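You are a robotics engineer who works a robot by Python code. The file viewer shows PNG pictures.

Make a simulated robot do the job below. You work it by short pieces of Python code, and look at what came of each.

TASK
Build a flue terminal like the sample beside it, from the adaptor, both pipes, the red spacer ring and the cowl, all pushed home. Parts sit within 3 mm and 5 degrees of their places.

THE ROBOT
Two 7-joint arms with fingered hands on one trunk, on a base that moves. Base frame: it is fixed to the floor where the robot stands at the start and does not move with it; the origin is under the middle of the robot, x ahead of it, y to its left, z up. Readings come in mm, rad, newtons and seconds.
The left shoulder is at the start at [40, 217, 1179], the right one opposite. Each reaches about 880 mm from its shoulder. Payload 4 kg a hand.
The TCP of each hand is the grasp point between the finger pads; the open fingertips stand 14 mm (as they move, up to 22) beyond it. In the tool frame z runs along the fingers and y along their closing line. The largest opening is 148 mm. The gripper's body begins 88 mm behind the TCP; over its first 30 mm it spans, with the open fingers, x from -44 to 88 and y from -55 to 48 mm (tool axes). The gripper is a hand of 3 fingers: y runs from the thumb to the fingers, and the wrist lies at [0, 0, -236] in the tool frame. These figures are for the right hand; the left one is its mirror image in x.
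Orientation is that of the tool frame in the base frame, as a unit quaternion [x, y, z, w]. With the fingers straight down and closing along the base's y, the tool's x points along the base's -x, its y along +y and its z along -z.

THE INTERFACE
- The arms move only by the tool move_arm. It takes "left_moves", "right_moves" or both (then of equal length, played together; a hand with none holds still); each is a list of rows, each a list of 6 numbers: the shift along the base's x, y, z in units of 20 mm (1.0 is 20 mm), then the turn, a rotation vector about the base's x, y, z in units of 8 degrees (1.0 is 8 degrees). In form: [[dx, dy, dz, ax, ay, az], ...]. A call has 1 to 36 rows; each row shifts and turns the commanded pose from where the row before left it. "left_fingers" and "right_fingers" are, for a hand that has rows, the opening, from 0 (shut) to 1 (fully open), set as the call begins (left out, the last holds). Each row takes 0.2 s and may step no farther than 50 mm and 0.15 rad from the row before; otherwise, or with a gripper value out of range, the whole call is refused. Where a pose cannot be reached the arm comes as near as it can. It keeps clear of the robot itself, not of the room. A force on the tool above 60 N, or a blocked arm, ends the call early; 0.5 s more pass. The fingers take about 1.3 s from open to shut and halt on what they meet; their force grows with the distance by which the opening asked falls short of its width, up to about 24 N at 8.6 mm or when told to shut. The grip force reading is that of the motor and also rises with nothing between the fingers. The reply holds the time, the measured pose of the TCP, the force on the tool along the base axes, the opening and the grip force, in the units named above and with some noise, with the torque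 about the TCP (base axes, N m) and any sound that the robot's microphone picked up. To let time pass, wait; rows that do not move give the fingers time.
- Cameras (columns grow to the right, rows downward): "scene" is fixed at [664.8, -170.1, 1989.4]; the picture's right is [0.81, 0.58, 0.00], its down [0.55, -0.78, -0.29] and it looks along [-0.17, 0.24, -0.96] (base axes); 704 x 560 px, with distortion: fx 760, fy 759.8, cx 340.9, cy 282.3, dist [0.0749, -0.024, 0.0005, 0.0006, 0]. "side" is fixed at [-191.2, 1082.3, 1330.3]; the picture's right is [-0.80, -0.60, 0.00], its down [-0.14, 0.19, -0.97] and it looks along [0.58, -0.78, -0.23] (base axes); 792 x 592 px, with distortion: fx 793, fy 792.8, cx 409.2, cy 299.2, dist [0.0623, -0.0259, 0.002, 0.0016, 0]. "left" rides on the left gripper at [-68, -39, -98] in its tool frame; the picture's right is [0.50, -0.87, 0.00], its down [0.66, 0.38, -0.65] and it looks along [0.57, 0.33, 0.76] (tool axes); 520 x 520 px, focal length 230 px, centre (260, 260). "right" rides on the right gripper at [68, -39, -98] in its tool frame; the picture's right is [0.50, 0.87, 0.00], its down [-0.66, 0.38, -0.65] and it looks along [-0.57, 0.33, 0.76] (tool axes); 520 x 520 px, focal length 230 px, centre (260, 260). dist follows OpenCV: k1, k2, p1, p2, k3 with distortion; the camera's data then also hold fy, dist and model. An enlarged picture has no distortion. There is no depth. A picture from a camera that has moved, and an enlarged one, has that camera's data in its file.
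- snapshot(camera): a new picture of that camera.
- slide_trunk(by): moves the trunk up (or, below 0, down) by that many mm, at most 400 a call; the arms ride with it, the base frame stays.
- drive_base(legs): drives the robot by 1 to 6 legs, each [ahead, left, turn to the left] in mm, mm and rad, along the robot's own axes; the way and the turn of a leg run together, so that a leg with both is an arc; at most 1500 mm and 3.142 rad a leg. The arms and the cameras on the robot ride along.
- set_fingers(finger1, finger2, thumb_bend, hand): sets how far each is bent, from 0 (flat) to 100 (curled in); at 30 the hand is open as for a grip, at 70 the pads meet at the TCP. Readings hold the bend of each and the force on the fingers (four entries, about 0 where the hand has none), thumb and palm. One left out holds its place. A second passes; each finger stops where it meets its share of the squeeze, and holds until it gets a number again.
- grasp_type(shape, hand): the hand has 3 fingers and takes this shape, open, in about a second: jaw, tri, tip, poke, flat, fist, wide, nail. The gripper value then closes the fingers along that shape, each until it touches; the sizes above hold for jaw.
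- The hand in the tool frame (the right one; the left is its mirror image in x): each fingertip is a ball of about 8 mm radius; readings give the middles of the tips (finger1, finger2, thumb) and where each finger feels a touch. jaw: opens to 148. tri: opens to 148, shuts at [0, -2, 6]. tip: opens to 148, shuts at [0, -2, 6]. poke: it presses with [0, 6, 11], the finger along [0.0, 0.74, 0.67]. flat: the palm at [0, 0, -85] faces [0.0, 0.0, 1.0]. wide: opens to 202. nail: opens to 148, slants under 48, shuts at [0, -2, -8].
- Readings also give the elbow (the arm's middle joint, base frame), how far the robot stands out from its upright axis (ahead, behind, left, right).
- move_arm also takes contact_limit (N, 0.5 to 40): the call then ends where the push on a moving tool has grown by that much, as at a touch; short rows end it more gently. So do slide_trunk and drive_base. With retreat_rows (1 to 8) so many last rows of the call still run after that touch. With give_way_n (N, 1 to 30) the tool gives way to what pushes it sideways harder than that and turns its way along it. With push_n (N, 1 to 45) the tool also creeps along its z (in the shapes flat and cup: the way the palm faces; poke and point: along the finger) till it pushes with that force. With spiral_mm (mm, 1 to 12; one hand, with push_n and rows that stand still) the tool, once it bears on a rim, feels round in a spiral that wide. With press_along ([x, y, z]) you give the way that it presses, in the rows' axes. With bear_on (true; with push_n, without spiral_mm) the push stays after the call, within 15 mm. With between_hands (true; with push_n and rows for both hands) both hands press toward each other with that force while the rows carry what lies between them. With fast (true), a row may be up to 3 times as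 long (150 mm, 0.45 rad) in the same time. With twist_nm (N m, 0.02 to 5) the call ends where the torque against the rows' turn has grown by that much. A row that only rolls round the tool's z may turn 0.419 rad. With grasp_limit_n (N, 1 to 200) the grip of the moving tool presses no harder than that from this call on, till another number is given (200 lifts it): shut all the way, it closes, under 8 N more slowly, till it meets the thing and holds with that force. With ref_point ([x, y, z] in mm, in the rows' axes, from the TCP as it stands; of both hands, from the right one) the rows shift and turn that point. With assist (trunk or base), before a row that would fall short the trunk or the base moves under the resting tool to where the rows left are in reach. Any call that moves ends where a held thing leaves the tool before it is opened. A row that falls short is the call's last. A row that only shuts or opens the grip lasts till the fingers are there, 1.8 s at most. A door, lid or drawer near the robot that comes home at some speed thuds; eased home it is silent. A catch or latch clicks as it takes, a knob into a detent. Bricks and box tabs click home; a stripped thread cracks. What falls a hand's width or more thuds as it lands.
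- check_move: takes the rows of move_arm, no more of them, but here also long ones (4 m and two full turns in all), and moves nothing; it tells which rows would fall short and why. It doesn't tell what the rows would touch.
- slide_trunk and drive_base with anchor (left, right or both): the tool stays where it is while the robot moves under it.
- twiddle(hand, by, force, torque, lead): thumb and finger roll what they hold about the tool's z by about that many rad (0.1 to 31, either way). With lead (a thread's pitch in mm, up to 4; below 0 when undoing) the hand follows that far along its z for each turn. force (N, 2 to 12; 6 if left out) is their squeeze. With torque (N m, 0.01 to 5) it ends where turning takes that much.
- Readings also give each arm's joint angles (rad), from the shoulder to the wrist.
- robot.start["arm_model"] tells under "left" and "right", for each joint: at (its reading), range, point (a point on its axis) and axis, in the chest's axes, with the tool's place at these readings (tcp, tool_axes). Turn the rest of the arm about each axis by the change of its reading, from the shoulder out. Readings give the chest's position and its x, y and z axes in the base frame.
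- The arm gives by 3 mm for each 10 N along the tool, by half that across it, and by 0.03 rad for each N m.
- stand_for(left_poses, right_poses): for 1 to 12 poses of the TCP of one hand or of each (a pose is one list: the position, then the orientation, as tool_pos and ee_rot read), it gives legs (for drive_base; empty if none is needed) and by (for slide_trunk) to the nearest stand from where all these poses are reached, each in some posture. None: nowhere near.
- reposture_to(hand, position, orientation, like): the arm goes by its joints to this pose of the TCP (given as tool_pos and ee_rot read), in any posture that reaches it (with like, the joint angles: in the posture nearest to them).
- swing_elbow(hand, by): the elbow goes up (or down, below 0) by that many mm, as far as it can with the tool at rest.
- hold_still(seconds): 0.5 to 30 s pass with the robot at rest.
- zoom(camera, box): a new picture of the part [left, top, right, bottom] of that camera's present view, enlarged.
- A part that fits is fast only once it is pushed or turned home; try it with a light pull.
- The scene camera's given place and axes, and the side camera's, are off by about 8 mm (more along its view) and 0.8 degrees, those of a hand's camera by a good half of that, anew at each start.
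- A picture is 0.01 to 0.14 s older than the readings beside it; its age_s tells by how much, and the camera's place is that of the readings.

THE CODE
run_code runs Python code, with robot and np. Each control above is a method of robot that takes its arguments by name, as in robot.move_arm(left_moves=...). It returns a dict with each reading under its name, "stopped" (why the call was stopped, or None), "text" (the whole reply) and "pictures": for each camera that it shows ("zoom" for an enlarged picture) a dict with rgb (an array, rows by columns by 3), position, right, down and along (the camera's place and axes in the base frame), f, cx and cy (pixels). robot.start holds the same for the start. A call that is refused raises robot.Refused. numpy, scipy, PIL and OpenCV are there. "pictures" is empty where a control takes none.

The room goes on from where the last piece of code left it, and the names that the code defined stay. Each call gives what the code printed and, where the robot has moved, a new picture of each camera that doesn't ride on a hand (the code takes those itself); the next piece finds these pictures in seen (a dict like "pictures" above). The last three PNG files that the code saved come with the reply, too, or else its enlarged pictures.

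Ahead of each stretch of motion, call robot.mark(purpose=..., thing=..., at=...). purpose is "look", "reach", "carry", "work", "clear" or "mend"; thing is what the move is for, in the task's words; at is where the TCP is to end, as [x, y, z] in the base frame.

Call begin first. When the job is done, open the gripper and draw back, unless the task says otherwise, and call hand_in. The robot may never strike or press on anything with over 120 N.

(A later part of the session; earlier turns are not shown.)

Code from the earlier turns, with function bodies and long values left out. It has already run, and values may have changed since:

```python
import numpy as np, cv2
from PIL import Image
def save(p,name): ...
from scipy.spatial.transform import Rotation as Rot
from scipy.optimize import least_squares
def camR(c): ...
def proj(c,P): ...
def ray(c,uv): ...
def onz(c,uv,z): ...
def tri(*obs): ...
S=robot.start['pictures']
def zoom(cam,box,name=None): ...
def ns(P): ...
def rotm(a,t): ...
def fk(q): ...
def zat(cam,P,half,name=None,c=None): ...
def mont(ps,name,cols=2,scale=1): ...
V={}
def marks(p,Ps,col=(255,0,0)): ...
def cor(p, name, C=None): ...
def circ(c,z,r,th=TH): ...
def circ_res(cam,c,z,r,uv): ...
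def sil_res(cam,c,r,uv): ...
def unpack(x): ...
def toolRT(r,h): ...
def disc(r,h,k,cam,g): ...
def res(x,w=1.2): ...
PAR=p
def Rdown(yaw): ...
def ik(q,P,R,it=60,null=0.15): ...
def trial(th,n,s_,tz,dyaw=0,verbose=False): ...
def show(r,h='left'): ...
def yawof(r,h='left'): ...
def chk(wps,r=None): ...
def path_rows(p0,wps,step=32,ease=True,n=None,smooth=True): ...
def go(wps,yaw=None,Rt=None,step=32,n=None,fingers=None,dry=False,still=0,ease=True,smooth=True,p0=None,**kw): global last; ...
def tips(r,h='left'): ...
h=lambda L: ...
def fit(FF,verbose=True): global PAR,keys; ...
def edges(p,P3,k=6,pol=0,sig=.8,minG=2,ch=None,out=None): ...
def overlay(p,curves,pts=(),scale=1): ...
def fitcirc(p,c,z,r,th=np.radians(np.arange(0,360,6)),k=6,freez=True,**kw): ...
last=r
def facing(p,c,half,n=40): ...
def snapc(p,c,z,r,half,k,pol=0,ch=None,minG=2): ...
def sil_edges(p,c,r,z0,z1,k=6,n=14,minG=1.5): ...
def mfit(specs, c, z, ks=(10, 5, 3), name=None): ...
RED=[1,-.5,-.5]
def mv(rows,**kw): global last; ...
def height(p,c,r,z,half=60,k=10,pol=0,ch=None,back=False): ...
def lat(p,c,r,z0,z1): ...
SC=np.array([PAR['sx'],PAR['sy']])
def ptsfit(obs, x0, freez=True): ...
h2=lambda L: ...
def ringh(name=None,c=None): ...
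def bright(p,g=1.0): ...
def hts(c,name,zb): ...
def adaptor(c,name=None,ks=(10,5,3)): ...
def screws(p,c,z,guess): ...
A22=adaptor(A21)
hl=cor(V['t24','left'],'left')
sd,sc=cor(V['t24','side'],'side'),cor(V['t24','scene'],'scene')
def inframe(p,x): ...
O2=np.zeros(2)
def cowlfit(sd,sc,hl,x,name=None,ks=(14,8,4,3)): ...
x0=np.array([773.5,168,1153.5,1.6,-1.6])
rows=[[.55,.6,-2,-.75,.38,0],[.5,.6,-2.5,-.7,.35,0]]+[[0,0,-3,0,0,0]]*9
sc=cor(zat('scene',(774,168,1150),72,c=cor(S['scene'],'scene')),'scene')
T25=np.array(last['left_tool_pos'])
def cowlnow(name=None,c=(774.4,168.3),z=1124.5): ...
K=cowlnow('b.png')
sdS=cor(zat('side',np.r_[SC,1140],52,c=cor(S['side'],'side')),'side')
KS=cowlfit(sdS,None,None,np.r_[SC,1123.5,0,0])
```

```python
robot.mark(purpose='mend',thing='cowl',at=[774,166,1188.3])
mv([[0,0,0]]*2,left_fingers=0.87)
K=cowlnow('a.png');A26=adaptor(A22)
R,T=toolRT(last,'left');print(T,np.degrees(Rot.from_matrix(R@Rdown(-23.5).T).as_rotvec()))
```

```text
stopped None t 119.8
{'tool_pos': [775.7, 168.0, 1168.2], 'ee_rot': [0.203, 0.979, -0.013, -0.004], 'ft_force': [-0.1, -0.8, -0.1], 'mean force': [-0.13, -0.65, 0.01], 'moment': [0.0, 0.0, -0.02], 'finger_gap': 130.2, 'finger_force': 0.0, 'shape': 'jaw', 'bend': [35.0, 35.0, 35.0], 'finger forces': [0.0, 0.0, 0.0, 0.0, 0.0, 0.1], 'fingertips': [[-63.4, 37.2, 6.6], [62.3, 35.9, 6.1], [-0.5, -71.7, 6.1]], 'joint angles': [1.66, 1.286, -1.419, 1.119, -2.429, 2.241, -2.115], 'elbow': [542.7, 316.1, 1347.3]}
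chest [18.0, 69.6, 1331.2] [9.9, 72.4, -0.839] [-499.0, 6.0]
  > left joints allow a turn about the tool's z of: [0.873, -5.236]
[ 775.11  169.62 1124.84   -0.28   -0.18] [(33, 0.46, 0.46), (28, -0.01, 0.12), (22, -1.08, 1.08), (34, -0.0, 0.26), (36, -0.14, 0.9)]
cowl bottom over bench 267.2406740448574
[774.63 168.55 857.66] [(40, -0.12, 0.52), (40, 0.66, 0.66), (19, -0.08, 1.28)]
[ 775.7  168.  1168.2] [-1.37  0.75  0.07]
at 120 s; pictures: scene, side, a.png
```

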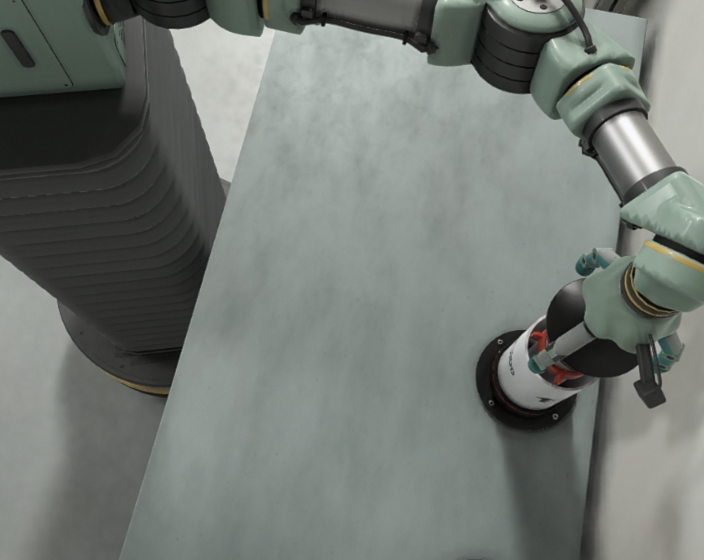

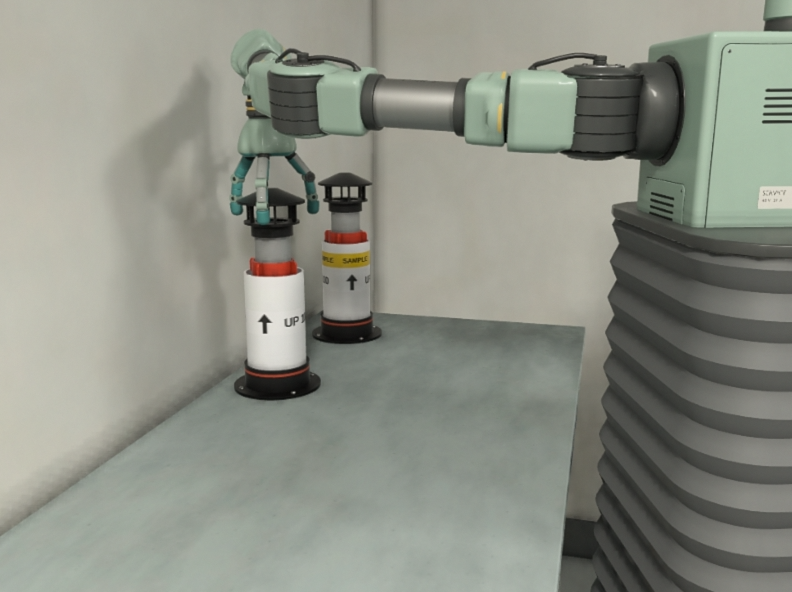

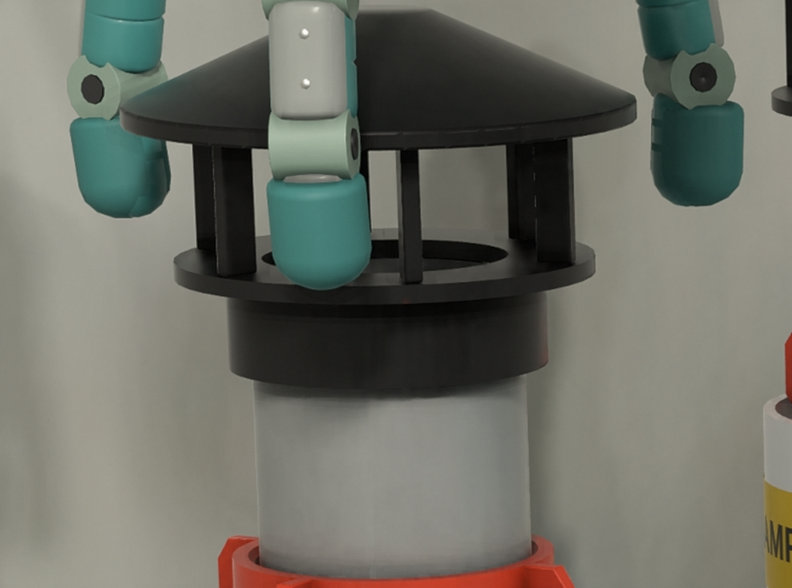

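```python
go([(775.5,167.5,1188.3)],yaw=-23.5,n=4,still=1,fingers=0.83)
r27=last;R27,T27=toolRT(r27,'left');print(tips(r27))
p=cor(zat('side',(774,168,1175),52,c=cor(S['side'],'side')),'side')
Image.fromarray(marks(p,np.vstack([tips(r27)]+[disc(r27,'left',k,p,[0,PAR['g1'],PAR['g2']]) for k in range(3)]))).save('a.png')
```

```text
stopped None t 121.3
{'tool_pos': [774.7, 167.5, 1190.1], 'ee_rot': [0.205, 0.979, 0.0, 0.001], 'ft_force': [0.0, -0.1, 1.2], 'moment': [0.0, -0.03, -0.04], 'finger_gap': 121.2, 'finger_force': 0.0, 'shape': 'jaw', 'bend': [37.0, 37.0, 38.0], 'finger forces': [0.0, 0.0, 0.0, 0.1, 0.0, 0.0], 'fingertips': [[-60.1, 34.1, 5.6], [59.3, 35.1, 5.9], [0.2, -68.0, 6.2]], 'joint angles': [1.735, 1.272, -1.457, 1.124, -2.499, 2.314, -2.152], 'elbow': [541.3, 313.9, 1355.3]}
chest [17.9, 69.6, 1331.2] [9.9, 72.3, -0.839] [-502.0, 4.0]
  > left joints allow a turn about the tool's z of: [0.873, -5.236]
[[ 843.44  174.62 1184.63]
 [ 734.48  223.44 1184.1 ]
 [ 747.25  105.29 1183.87]]
at 121 s; pictures: scene, side, a.png
```

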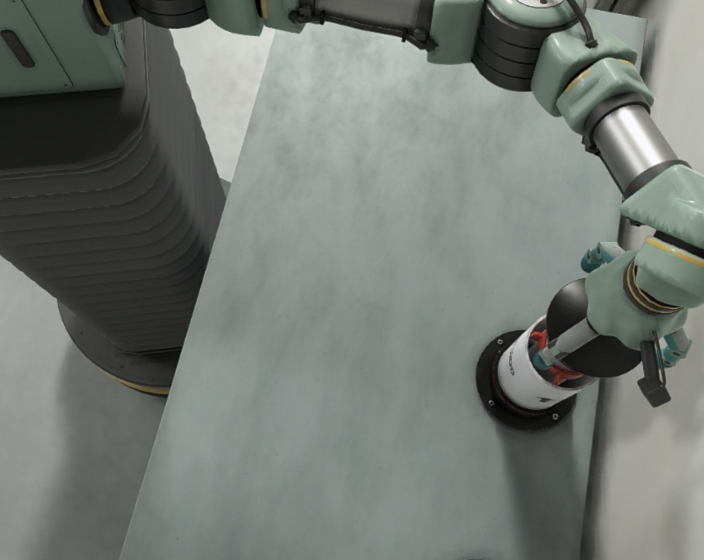

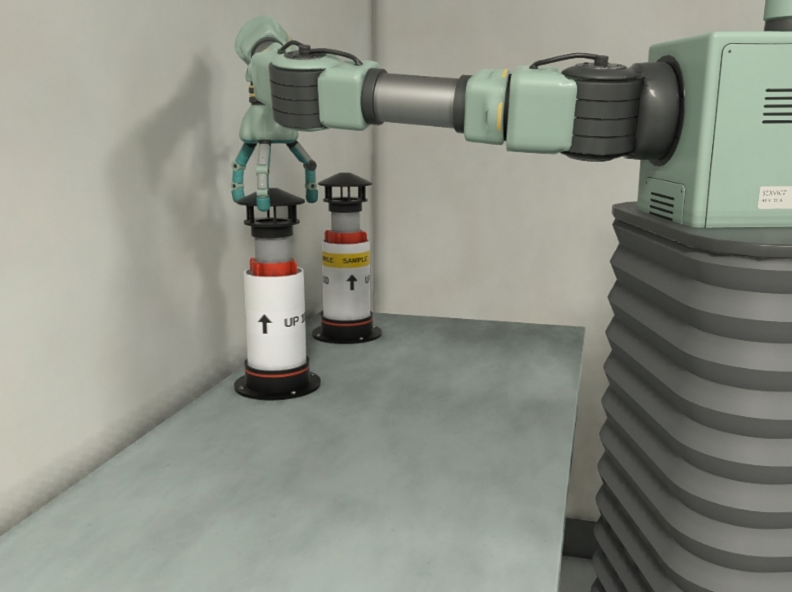

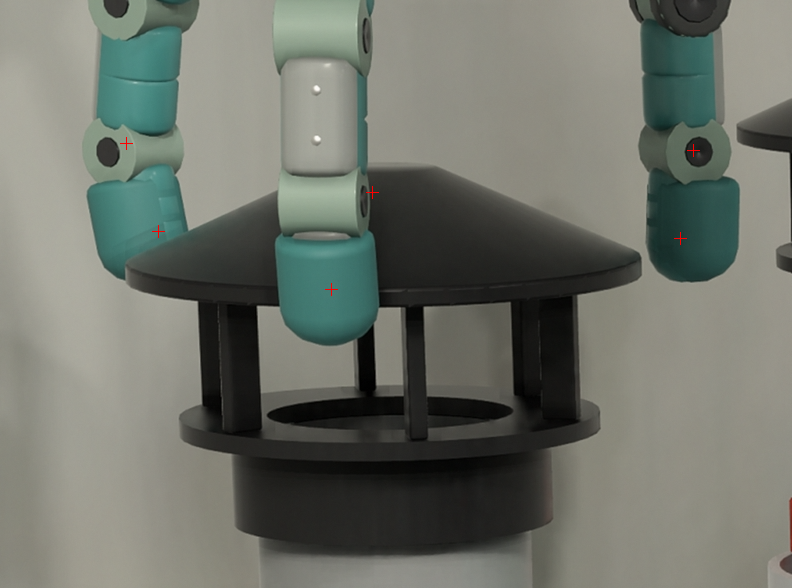

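```python
mv([[0,0,-1.2],[0,0,0],[0,0,0],[0,0,0],[0,0,0]],left_fingers=0.0)
K=cowlnow('a.png',c=(775,169.5))
```

```text
stopped None t 122.8
{'tool_pos': [774.8, 168.2, 1187.4], 'ee_rot': [0.205, 0.979, 0.0, 0.0], 'ft_force': [-0.6, 1.4, 0.9], 'mean force': [-0.07, -0.2, 0.28], 'moment': [-0.03, 0.06, 0.03], 'finger_gap': 103.8, 'finger_force': 23.8, 'shape': 'jaw', 'bend': [42.0, 42.0, 42.0], 'finger forces': [20.2, 20.8, 0.0, 0.1, 20.3, 0.0], 'fingertips': [[-52.3, 29.2, 5.8], [50.9, 28.8, 5.5], [-0.3, -61.0, 6.2]], 'touch': [[-48.7, 27.4, 6.1], [46.7, 27.1, 5.9], [-1.6, -56.2, 6.1]], 'joint angles': [1.731, 1.272, -1.456, 1.121, -2.494, 2.311, -2.152], 'elbow': [541.5, 315.7, 1357.0]}
chest [17.8, 69.6, 1331.2] [9.9, 72.3, -0.839] [-502.0, 4.0]
  > left joints allow a turn about the tool's z of: [0.873, -5.236]
[ 775.3   168.35 1124.98    0.01   -0.15] [(25, 0.48, 0.48), (28, 0.02, 0.02), (22, -1.19, 1.19), (33, 0.0, 0.25), (33, -0.23, 0.51)]
cowl bottom over bench 267.3789451629567
at 123 s; pictures: scene, side, a.png
```

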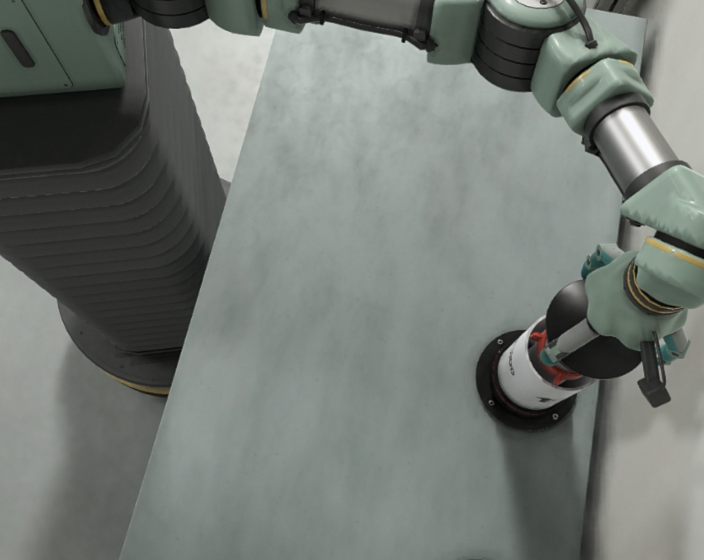

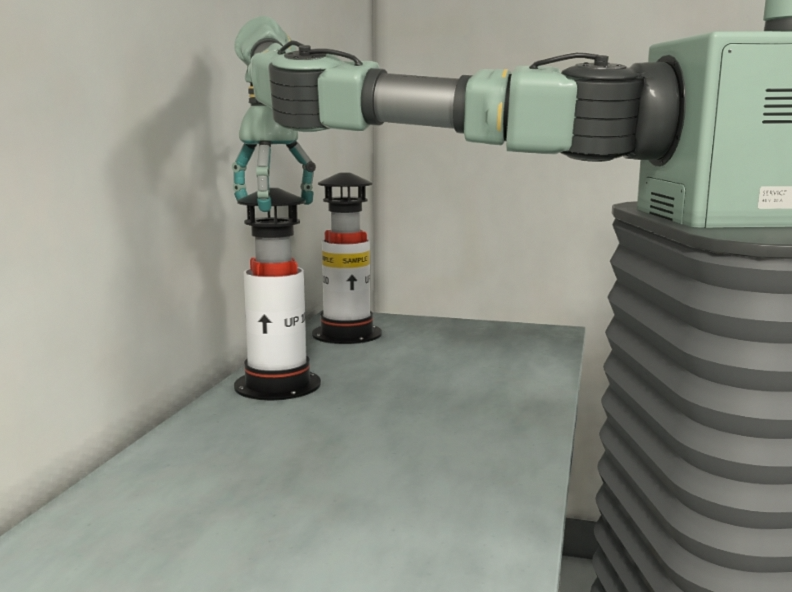

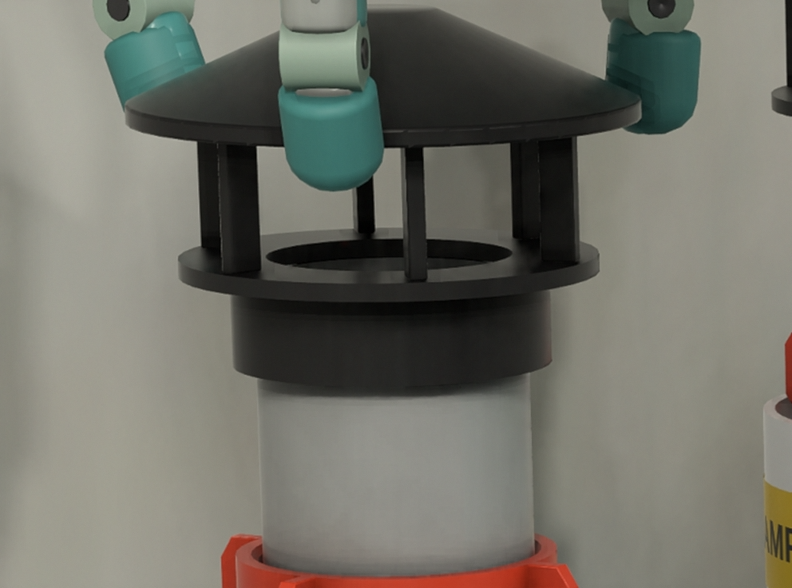

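```python
mv([[0,0,1]]*4+[[0,0,0]]*3)
K=cowlnow('a.png',c=(775,168.5),z=1126)
A28=adaptor(A26)
```

```text
stopped None t 124.3
{'tool_pos': [775.8, 167.8, 1191.8], 'ee_rot': [0.204, 0.979, 0.0, 0.0], 'ft_force': [-0.2, -0.6, -3.1], 'mean force': [-0.2, -0.06, -2.92], 'moment': [-0.08, 0.04, 0.02], 'finger_gap': 102.2, 'finger_force': 24.2, 'shape': 'jaw', 'bend': [42.0, 42.0, 43.0], 'finger forces': [21.4, 21.2, 0.0, 0.1, 21.6, 0.1], 'fingertips': [[-52.3, 29.2, 5.8], [50.9, 28.8, 5.5], [-0.1, -60.4, 6.7]], 'touch': [[-48.9, 27.2, 5.9], [46.7, 27.0, 5.6], [-1.6, -56.2, 4.6]], 'joint angles': [1.744, 1.271, -1.463, 1.117, -2.501, 2.321, -2.162], 'elbow': [542.2, 314.2, 1357.3]}
chest [18.5, 69.6, 1331.1] [9.9, 72.3, -0.839] [-502.0, 4.0]
  > left joints allow a turn about the tool's z of: [0.873, -5.236]
[ 775.87  169.02 1127.88   -0.19   -0.04] [(26, 0.45, 0.45), (28, 0.02, 0.02), (22, -1.2, 1.2), (33, 0.03, 0.26), (34, -0.03, 0.78)]
cowl bottom over bench 270.27503159148625
[774.69 168.59 857.58] [(40, -0.13, 0.53), (40, 0.75, 0.79), (17, -0.15, 1.34)]
at 124 s; pictures: scene, side, a.png
```

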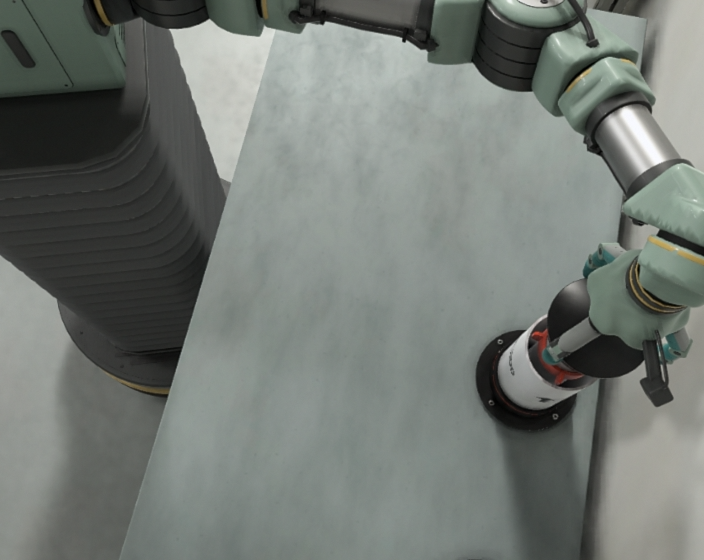

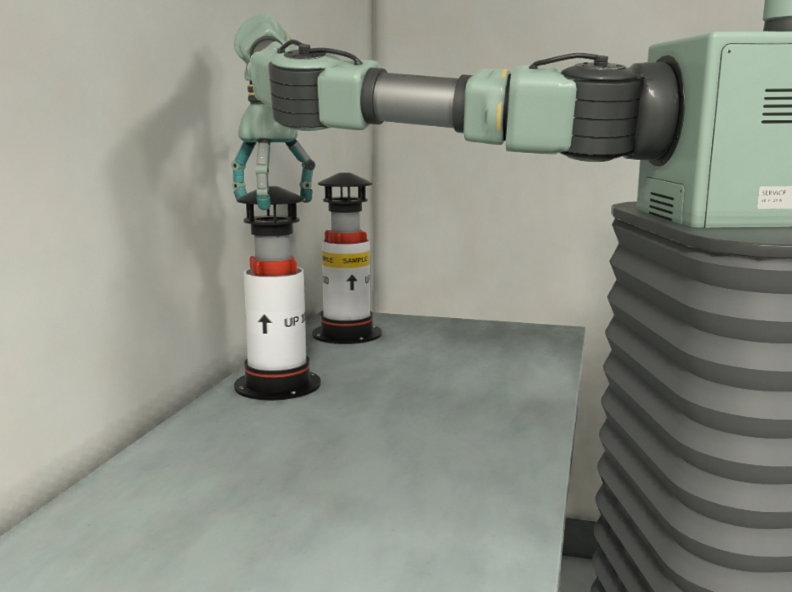

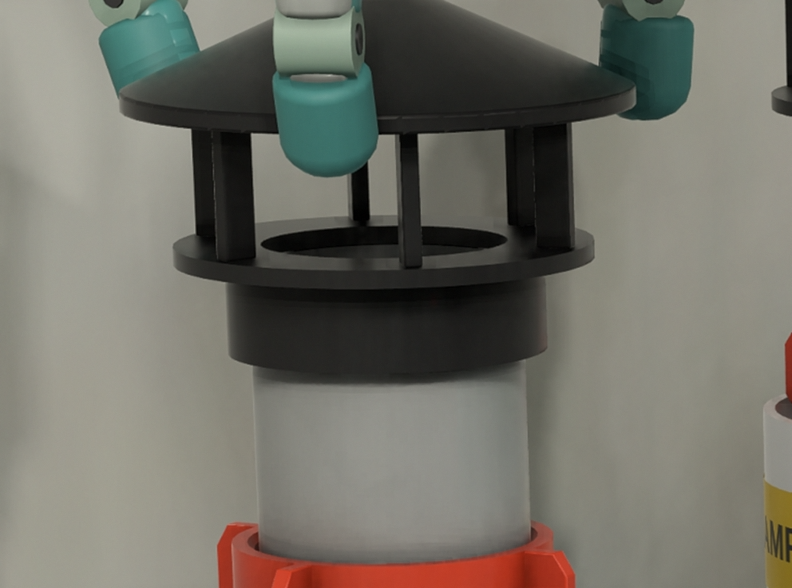

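```python
robot.mark(purpose='mend',thing='inner pipe',at=[774.7,168,1187])
mv([[-.3,0,3],[-.4,0,5],[-.3,0,4],[0,0,1]])
mv([[0,0,-3],[0,0,-4],[0,0,-4],[0,0,-3],[0,0,-2],[0,0,-1.5]]+[[0,0,0]]*3,contact_limit=6)
K=cowlnow('a.png',c=(775,168.5),z=1126)
```

```text
stopped None t 125.5
{'tool_pos': [775.0, 167.5, 1205.0], 'ee_rot': [0.204, 0.979, 0.0, 0.0], 'ft_force': [-0.5, 0.2, -3.9], 'moment': [-0.01, 0.03, 0.01], 'finger_gap': 102.2, 'finger_force': 24.5, 'shape': 'jaw', 'bend': [42.0, 42.0, 43.0], 'finger forces': [21.5, 21.2, 0.1, 0.1, 21.4, 0.0], 'fingertips': [[-52.3, 29.2, 5.8], [50.9, 28.8, 5.5], [-0.1, -60.4, 6.7]], 'touch': [[-48.6, 26.9, 5.8], [47.3, 27.1, 6.5], [-1.1, -56.3, 4.7]], 'joint angles': [1.794, 1.262, -1.487, 1.108, -2.532, 2.368, -2.196], 'elbow': [544.8, 313.1, 1366.5]}
chest [18.4, 69.6, 1331.1] [9.9, 72.3, -0.839] [-502.0, 4.0]
  > left joints allow a turn about the tool's z of: [0.873, -5.411]
stopped None t 127.4
{'tool_pos': [774.5, 166.2, 1188.8], 'ee_rot': [0.204, 0.979, 0.001, 0.002], 'ft_force': [-0.1, -0.7, 1.5], 'mean force': [0.16, -0.17, 0.66], 'moment': [-0.05, 0.0, -0.01], 'finger_gap': 102.1, 'finger_force': 24.1, 'shape': 'jaw', 'bend': [42.0, 42.0, 43.0], 'finger forces': [21.7, 20.8, 0.0, 0.1, 21.6, 0.0], 'fingertips': [[-53.1, 30.7, 5.3], [51.2, 30.3, 6.2], [-0.1, -60.4, 6.7]], 'touch': [[-50.1, 27.0, 6.3], [47.0, 27.5, 5.8], [-0.9, -56.6, 5.2]], 'joint angles': [1.737, 1.276, -1.461, 1.131, -2.494, 2.313, -2.147], 'elbow': [544.0, 317.5, 1352.7]}
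chest [17.7, 69.5, 1331.2] [9.9, 72.4, -0.839] [-502.0, 4.0]
  > left joints allow a turn about the tool's z of: [0.873, -5.236]
[ 774.4   168.3  1126.16   -0.04   -0.29] [(28, 0.49, 0.49), (28, 0.0, 0.24), (22, -1.17, 1.17), (33, -0.01, 0.26), (33, -0.01, 0.74)]
cowl bottom over bench 268.5595427990298
at 127 s; pictures: scene, side, a.png
```

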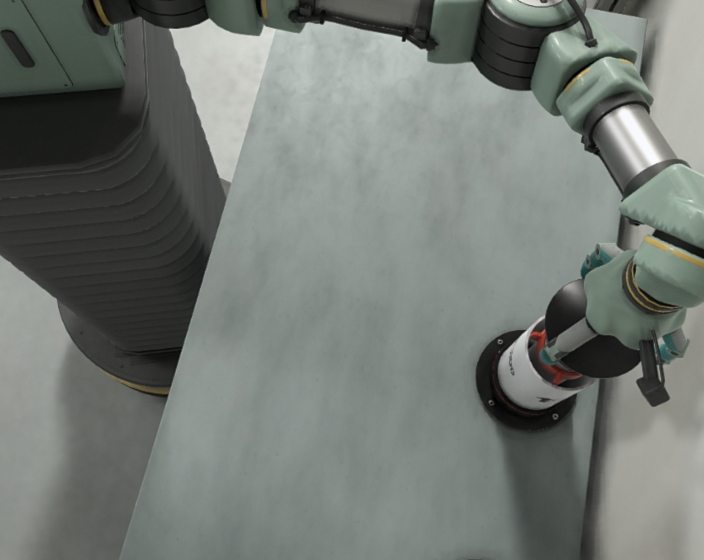

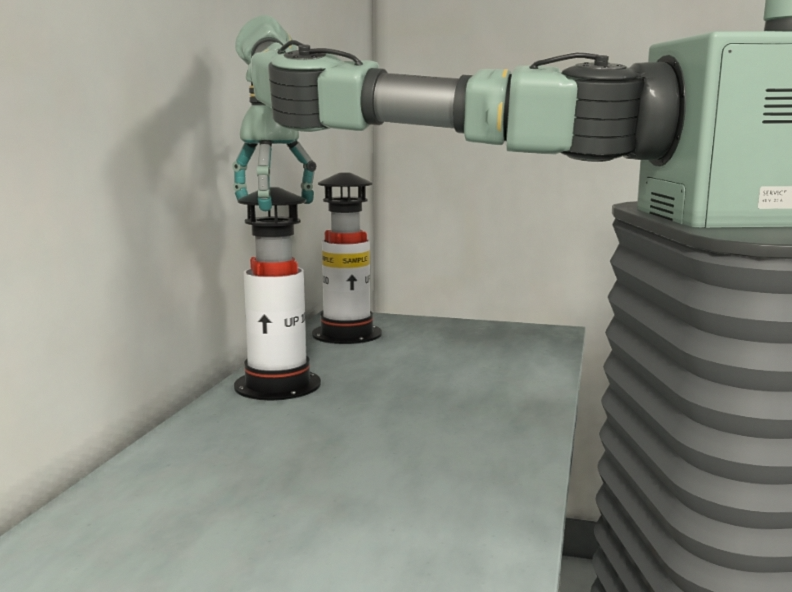

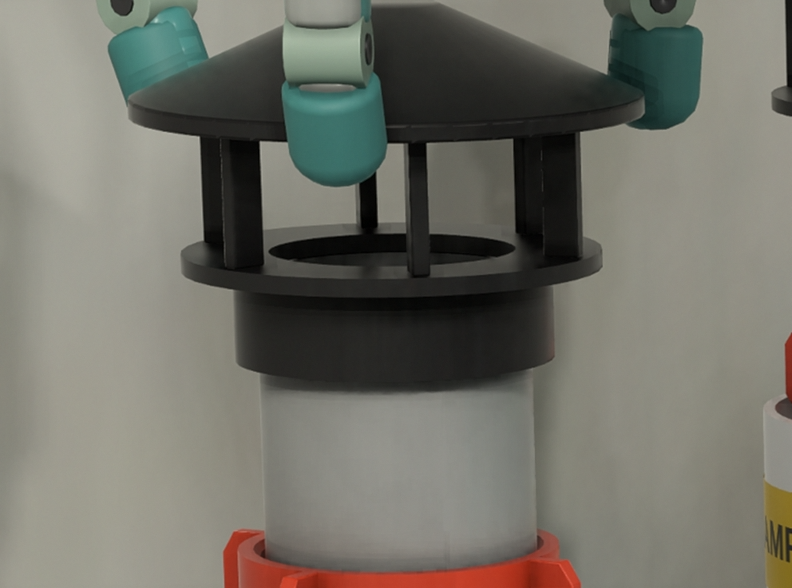

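```python
robot.mark(purpose='work',thing='inner pipe',at=[774.7,167,1186.5])
DOWN=np.zeros(3)
def press(d,n=3):
    global DOWN
    d=np.array(d,float);DOWN+=d
    return mv([d/n]*n+[[0,0,0]]*2)
r=press([.4,1.0,-5])
for i in range(4):
    f=np.array(r['left_mean force'])
    if 'heard' in r['text'] or f[2]>17 or min(t[2] for t in r['left_touch'])<2: break
    r=press([np.clip(.08+.2*f[0],-.4,.4),np.clip(.2+.2*f[1],-.5,.5),-2],2)
print(DOWN)
K=cowlnow('a.png',c=(774.6,168.5),z=1125.3)
```

```text
stopped None t 128.5
{'tool_pos': [773.7, 168.2, 1187.4], 'ee_rot': [0.204, 0.979, 0.0, 0.002], 'ft_force': [0.1, 0.4, 8.4], 'mean force': [0.1, 0.53, 7.9], 'moment': [-0.03, 0.08, -0.02], 'finger_gap': 102.3, 'finger_force': 23.7, 'shape': 'jaw', 'bend': [42.0, 42.0, 43.0], 'finger forces': [22.0, 20.9, 0.0, 0.0, 21.4, 0.0], 'fingertips': [[-53.1, 30.7, 5.3], [51.2, 30.3, 6.2], [-0.1, -60.4, 6.7]], 'touch': [[-48.8, 26.9, 5.9], [46.9, 26.7, 5.9], [-1.1, -55.6, 5.6]], 'joint angles': [1.728, 1.276, -1.456, 1.126, -2.487, 2.302, -2.143], 'elbow': [542.9, 315.5, 1354.7]}
chest [15.4, 69.6, 1330.4] [9.9, 72.4, -0.839] [-502.0, 4.0]
  > left joints allow a turn about the tool's z of: [0.873, -5.236]
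stopped None t 129.4
{'tool_pos': [773.2, 168.4, 1187.2], 'ee_rot': [0.205, 0.979, -0.001, 0.003], 'ft_force': [0.4, 1.0, 12.3], 'mean force': [0.9, 0.16, 11.34], 'moment': [-0.02, 0.03, 0.01], 'finger_gap': 102.2, 'finger_force': 23.7, 'shape': 'jaw', 'bend': [42.0, 43.0, 43.0], 'finger forces': [22.3, 21.2, 0.0, 0.1, 21.5, 0.0], 'fingertips': [[-53.1, 30.7, 5.3], [51.2, 30.3, 6.2], [-0.1, -60.4, 6.7]], 'touch': [[-49.5, 27.3, 5.8], [47.6, 26.6, 5.7], [-0.7, -56.6, 6.0]], 'joint angles': [1.724, 1.278, -1.454, 1.127, -2.485, 2.297, -2.142], 'elbow': [543.5, 318.9, 1354.6]}
chest [14.9, 69.5, 1330.4] [9.9, 72.4, -0.839] [-502.0, 4.0]
  > left joints allow a turn about the tool's z of: [0.873, -5.236]
stopped None t 130.3
{'tool_pos': [773.3, 167.9, 1187.0], 'ee_rot': [0.204, 0.979, -0.001, 0.003], 'ft_force': [0.3, 0.6, 17.4], 'mean force': [0.52, 1.0, 15.49], 'moment': [0.0, 0.11, 0.05], 'finger_gap': 102.1, 'finger_force': 23.4, 'shape': 'jaw', 'bend': [42.0, 43.0, 43.0], 'finger forces': [22.5, 21.7, 0.0, 0.0, 21.5, 0.1], 'fingertips': [[-53.1, 30.7, 5.3], [51.2, 30.3, 6.2], [-0.1, -60.4, 6.7]], 'touch': [[-48.1, 27.3, 5.8], [46.7, 26.8, 5.9], [-0.1, -55.7, 6.4]], 'joint angles': [1.723, 1.274, -1.452, 1.124, -2.484, 2.293, -2.14], 'elbow': [541.2, 317.9, 1356.6]}
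chest [14.5, 68.8, 1330.9] [9.9, 72.4, -0.839] [-502.0, 4.0]
  > left joints allow a turn about the tool's z of: [0.873, -5.236]
stopped None t 131.2
{'tool_pos': [772.6, 167.8, 1187.5], 'ee_rot': [0.204, 0.979, -0.001, 0.004], 'ft_force': [0.8, 1.6, 18.6], 'mean force': [0.89, 1.82, 18.89], 'moment': [0.02, 0.07, 0.01], 'finger_gap': 101.8, 'finger_force': 24.6, 'shape': 'jaw', 'bend': [42.0, 43.0, 43.0], 'finger forces': [22.8, 21.9, 0.0, 0.0, 21.4, 0.0], 'fingertips': [[-53.1, 30.7, 5.3], [51.2, 30.3, 6.2], [-0.1, -60.4, 6.7]], 'touch': [[-48.8, 27.1, 6.0], [47.4, 26.5, 6.1], [-0.4, -56.2, 5.6]], 'joint angles': [1.719, 1.276, -1.45, 1.124, -2.48, 2.29, -2.138], 'elbow': [543.3, 318.5, 1353.3]}
chest [13.3, 69.8, 1330.7] [9.9, 72.4, -0.839] [-502.0, 4.0]
  > left joints allow a turn about the tool's z of: [0.873, -5.236]
[  0.94   1.94 -11.  ]
[ 773.84  168.79 1124.91   -0.11   -0.33] [(28, 0.49, 0.49), (28, 0.03, 0.03), (22, -1.3, 1.3), (32, 0.01, 0.37), (32, -0.01, 0.72)]
cowl bottom over bench 267.3056098364931
at 131 s; pictures: scene, side, a.png
```

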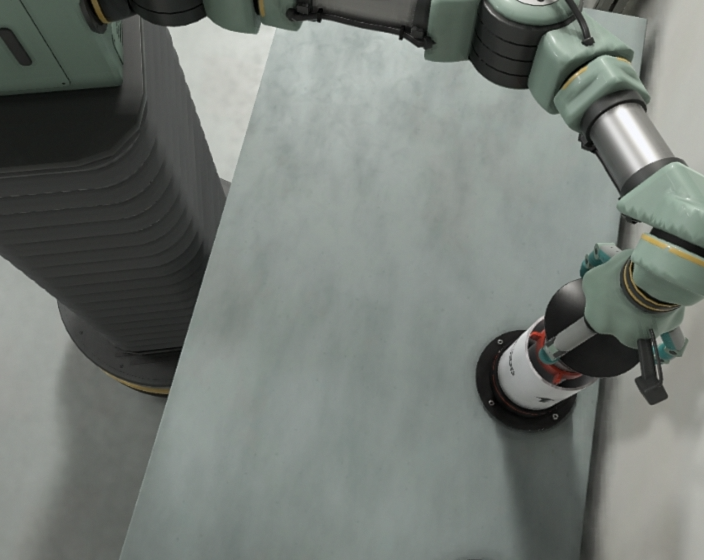

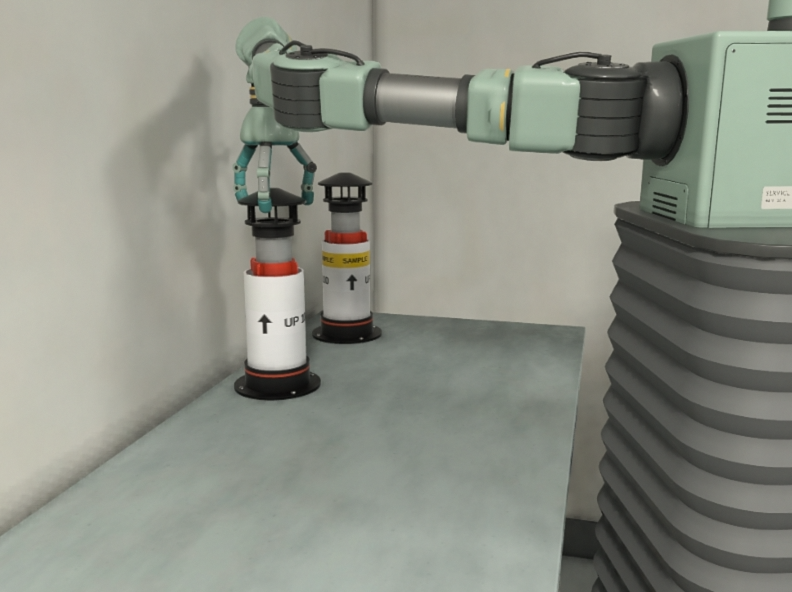

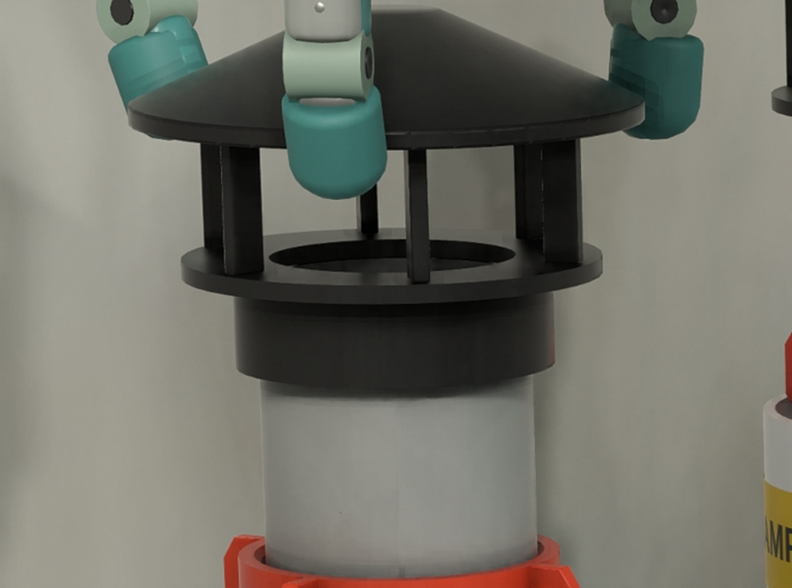

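```python
for i in range(2):
    f=np.array(r['left_mean force'])
    if 'heard' in r['text'] or f[2]>25 or min(t[2] for t in r['left_touch'])<3.5: break
    r=press([np.clip(.08+.2*f[0],-.4,.4),np.clip(.2+.2*f[1],-.5,.6),-2],2)
print(DOWN)
```

```text
stopped None t 132.1
{'tool_pos': [772.9, 168.2, 1187.3], 'ee_rot': [0.204, 0.979, -0.002, 0.004], 'ft_force': [0.7, 2.3, 22.5], 'mean force': [1.07, 1.47, 21.7], 'moment': [0.02, 0.11, 0.01], 'finger_gap': 102.0, 'finger_force': 24.5, 'shape': 'jaw', 'bend': [42.0, 43.0, 43.0], 'finger forces': [22.9, 22.1, 0.0, 0.0, 21.4, 0.0], 'fingertips': [[-53.1, 30.7, 5.3], [51.2, 30.3, 6.2], [-0.1, -60.4, 6.7]], 'touch': [[-48.6, 27.7, 6.0], [46.8, 27.8, 6.0], [-1.2, -55.7, 5.7]], 'joint angles': [1.717, 1.276, -1.45, 1.122, -2.48, 2.288, -2.14], 'elbow': [543.3, 318.5, 1353.3]}
chest [13.0, 69.7, 1330.6] [9.9, 72.3, -0.839] [-502.0, 4.0]
  > left joints allow a turn about the tool's z of: [0.873, -5.236]
stopped None t 133.0
{'tool_pos': [773.5, 166.9, 1185.7], 'ee_rot': [0.204, 0.979, -0.002, 0.005], 'ft_force': [0.7, 2.1, 25.7], 'mean force': [1.21, 1.52, 24.92], 'moment': [-0.06, 0.05, 0.03], 'finger_gap': 101.9, 'finger_force': 24.1, 'shape': 'jaw', 'bend': [42.0, 43.0, 43.0], 'finger forces': [23.1, 21.6, 0.0, 0.0, 21.4, 0.0], 'fingertips': [[-53.1, 30.7, 5.3], [51.2, 30.3, 6.2], [-0.1, -60.4, 6.7]], 'touch': [[-48.9, 26.8, 5.5], [46.2, 27.7, 5.6], [-0.6, -55.6, 6.3]], 'joint angles': [1.714, 1.278, -1.447, 1.122, -2.477, 2.281, -2.136], 'elbow': [540.7, 318.0, 1356.0]}
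chest [13.7, 68.8, 1331.2] [9.9, 72.4, -0.839] [-502.0, 4.0]
  > left joints allow a turn about the tool's z of: [0.873, -5.236]
[  1.5   3.  -15. ]
at 133 s; pictures: scene, side
```

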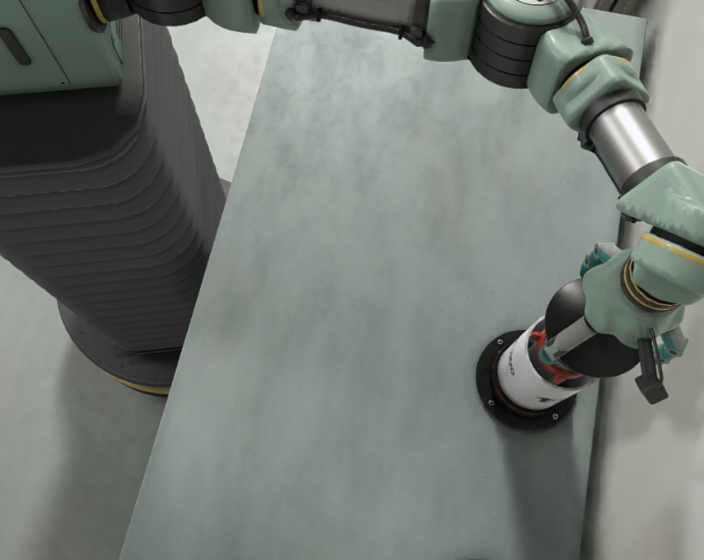

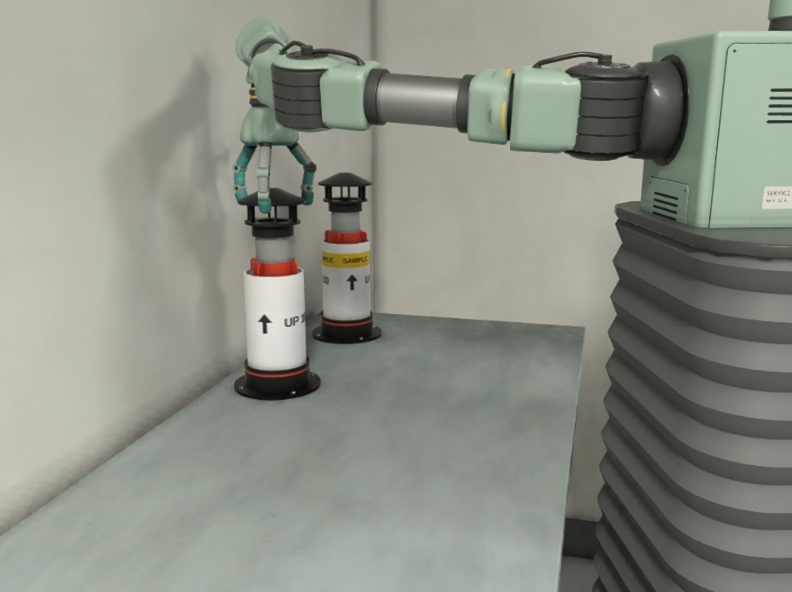

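```python
d=-DOWN
mv([d/6]*6+[[0,0,1.3]]*3+[[0,0,0]]*3)
K=cowlnow('a.png',c=(774.6,168.5),z=1126)
A29=adaptor(A28)
```

```text
stopped None t 135.5
{'tool_pos': [774.0, 166.7, 1190.8], 'ee_rot': [0.204, 0.979, 0.0, 0.001], 'ft_force': [0.2, -1.6, -2.4], 'mean force': [-0.23, -0.15, -2.8], 'moment': [-0.03, -0.02, -0.01], 'finger_gap': 101.7, 'finger_force': 24.0, 'shape': 'jaw', 'bend': [42.0, 43.0, 43.0], 'finger forces': [22.4, 22.6, 0.1, 0.0, 22.2, 0.1], 'fingertips': [[-53.1, 30.7, 5.3], [51.0, 28.6, 6.0], [-0.1, -60.4, 6.7]], 'touch': [[-49.0, 27.5, 5.9], [47.0, 26.8, 6.5], [-0.9, -55.7, 4.0]], 'joint angles': [1.747, 1.274, -1.468, 1.127, -2.498, 2.32, -2.154], 'elbow': [542.4, 317.0, 1359.5]}
chest [16.7, 68.3, 1329.9] [9.9, 72.3, -0.839] [-502.0, 4.0]
  > left joints allow a turn about the tool's z of: [0.873, -5.236]
[ 771.52  171.86 1123.57    3.77    3.67] [(22, 0.23, 0.51), (24, -0.44, 0.44), (15, -0.42, 0.85), (22, -0.2, 0.94)]
cowl bottom over bench 265.96932517638186
[774.75 168.61 857.56] [(40, -0.21, 0.45), (40, 0.91, 0.92), (20, 0.08, 1.12)]
at 136 s; pictures: scene, side, a.png
```

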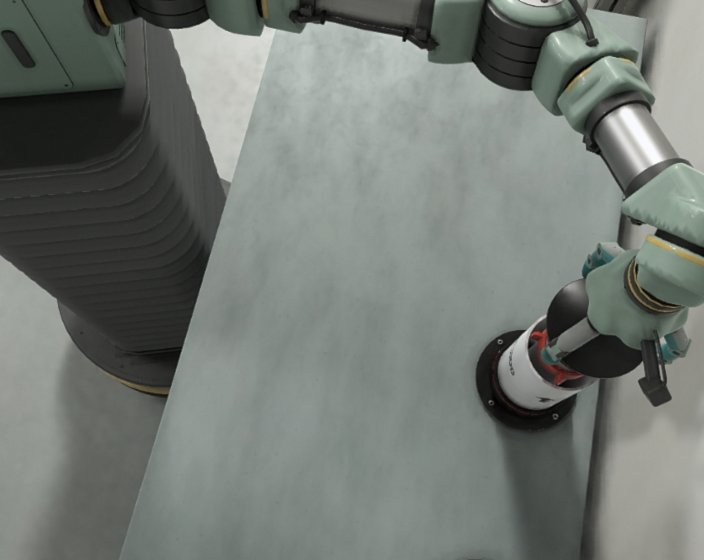

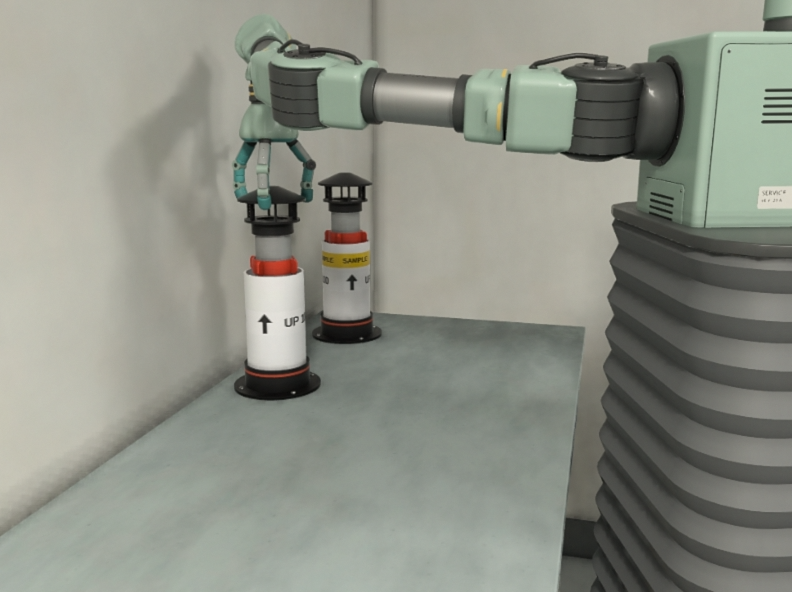

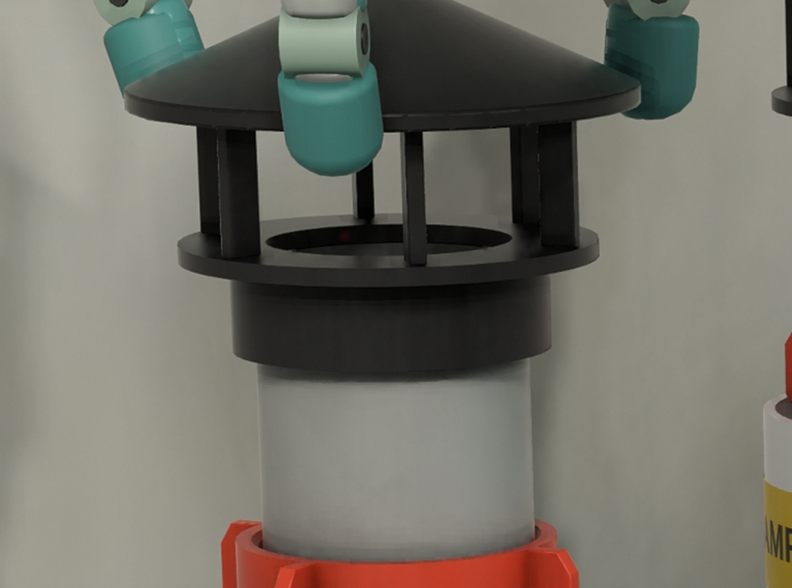

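```python
def shots():
    return dict(top=cor(zat('side',(774,168,1040),66,c=cor(S['side'],'side')),'side'),bot=cor(zat('side',(774,168,905),66,c=cor(S['side'],'side')),'side'),sc=cor(zat('scene',(774,168,960),80,c=cor(S['scene'],'scene')),'scene'))
def state(s):
    c=A29[:2]
    print('outer lat hi/lo',lat(s['top'],c,50,1035,1055)[0],lat(s['bot'],c,50,912,930)[0],'adaptor lat',lat(s['bot'],c,55.6,880,893)[0],'inner lat',lat(s['top'],c,30,1092,1110)[0])
    a=np.arctan2(s['bot']['position'][1]-c[1],s['bot']['position'][0]-c[0]);zz=[]
    for lo,hi in [(-70,-40),(-15,15),(40,70)]:
        E=edges(s['bot'],circ(c,895.7,55.6,a+np.radians(np.linspace(lo,hi,25))),8,pol=1,ch=RED,out=np.r_[c,895.7])
        zz.append(least_squares(lambda x:circ_res(s['bot'],c,x[0],55.6,E),[895.7],loss='cauchy').x[0])
    print('red line z left/front/right',np.array(zz))
W0=shots();state(W0)
robot.mark(purpose='mend',thing='outer pipe',at=[769,166,1188.5])
mv([[-.6,-.15,-1.2],[-1.2,-.25,-1.0],[-1.5,-.3,0],[-1.5,-.3,0]]+[[0,0,0]]*3)
W1=shots();state(W1)
mont([np.clip(np.abs(W0[k]['rgb'].astype(int)-W1[k]['rgb'])*3,0,255).astype(np.uint8) for k in W0]+[W1['top']],'a.png')
```

```text
outer lat hi/lo [0.54 0.05] [0.48 0.09] adaptor lat [0.68 0.06] inner lat [ 0.06 -0.19]
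red line z left/front/right [895.28 895.7  895.81]
stopped None t 137.1
{'tool_pos': [769.2, 167.3, 1189.5], 'ee_rot': [0.203, 0.979, 0.0, 0.003], 'ft_force': [1.7, -0.3, -0.9], 'mean force': [0.84, 0.11, -1.7], 'moment': [0.09, -0.33, 0.02], 'finger_gap': 101.7, 'finger_force': 24.6, 'shape': 'jaw', 'bend': [42.0, 43.0, 43.0], 'finger forces': [23.5, 21.8, 0.0, 0.0, 21.8, 0.0], 'fingertips': [[-53.1, 30.7, 5.3], [50.9, 29.7, 5.3], [-0.1, -60.4, 6.7]], 'touch': [[-48.9, 26.6, 6.6], [46.9, 26.6, 5.9], [-1.0, -55.7, 3.6]], 'joint angles': [1.735, 1.29, -1.457, 1.169, -2.489, 2.311, -2.121], 'elbow': [541.9, 324.5, 1355.4]}
chest [16.6, 68.5, 1330.0] [9.9, 72.4, -0.839] [-502.0, 4.0]
  > left joints allow a turn about the tool's z of: [0.873, -5.236]
outer lat hi/lo [0.54 0.05] [0.48 0.09] adaptor lat [0.67 0.17] inner lat [-2.55 -0.16]
red line z left/front/right [895.28 895.7  895.82]
at 137 s; pictures: scene, side, a.png
```

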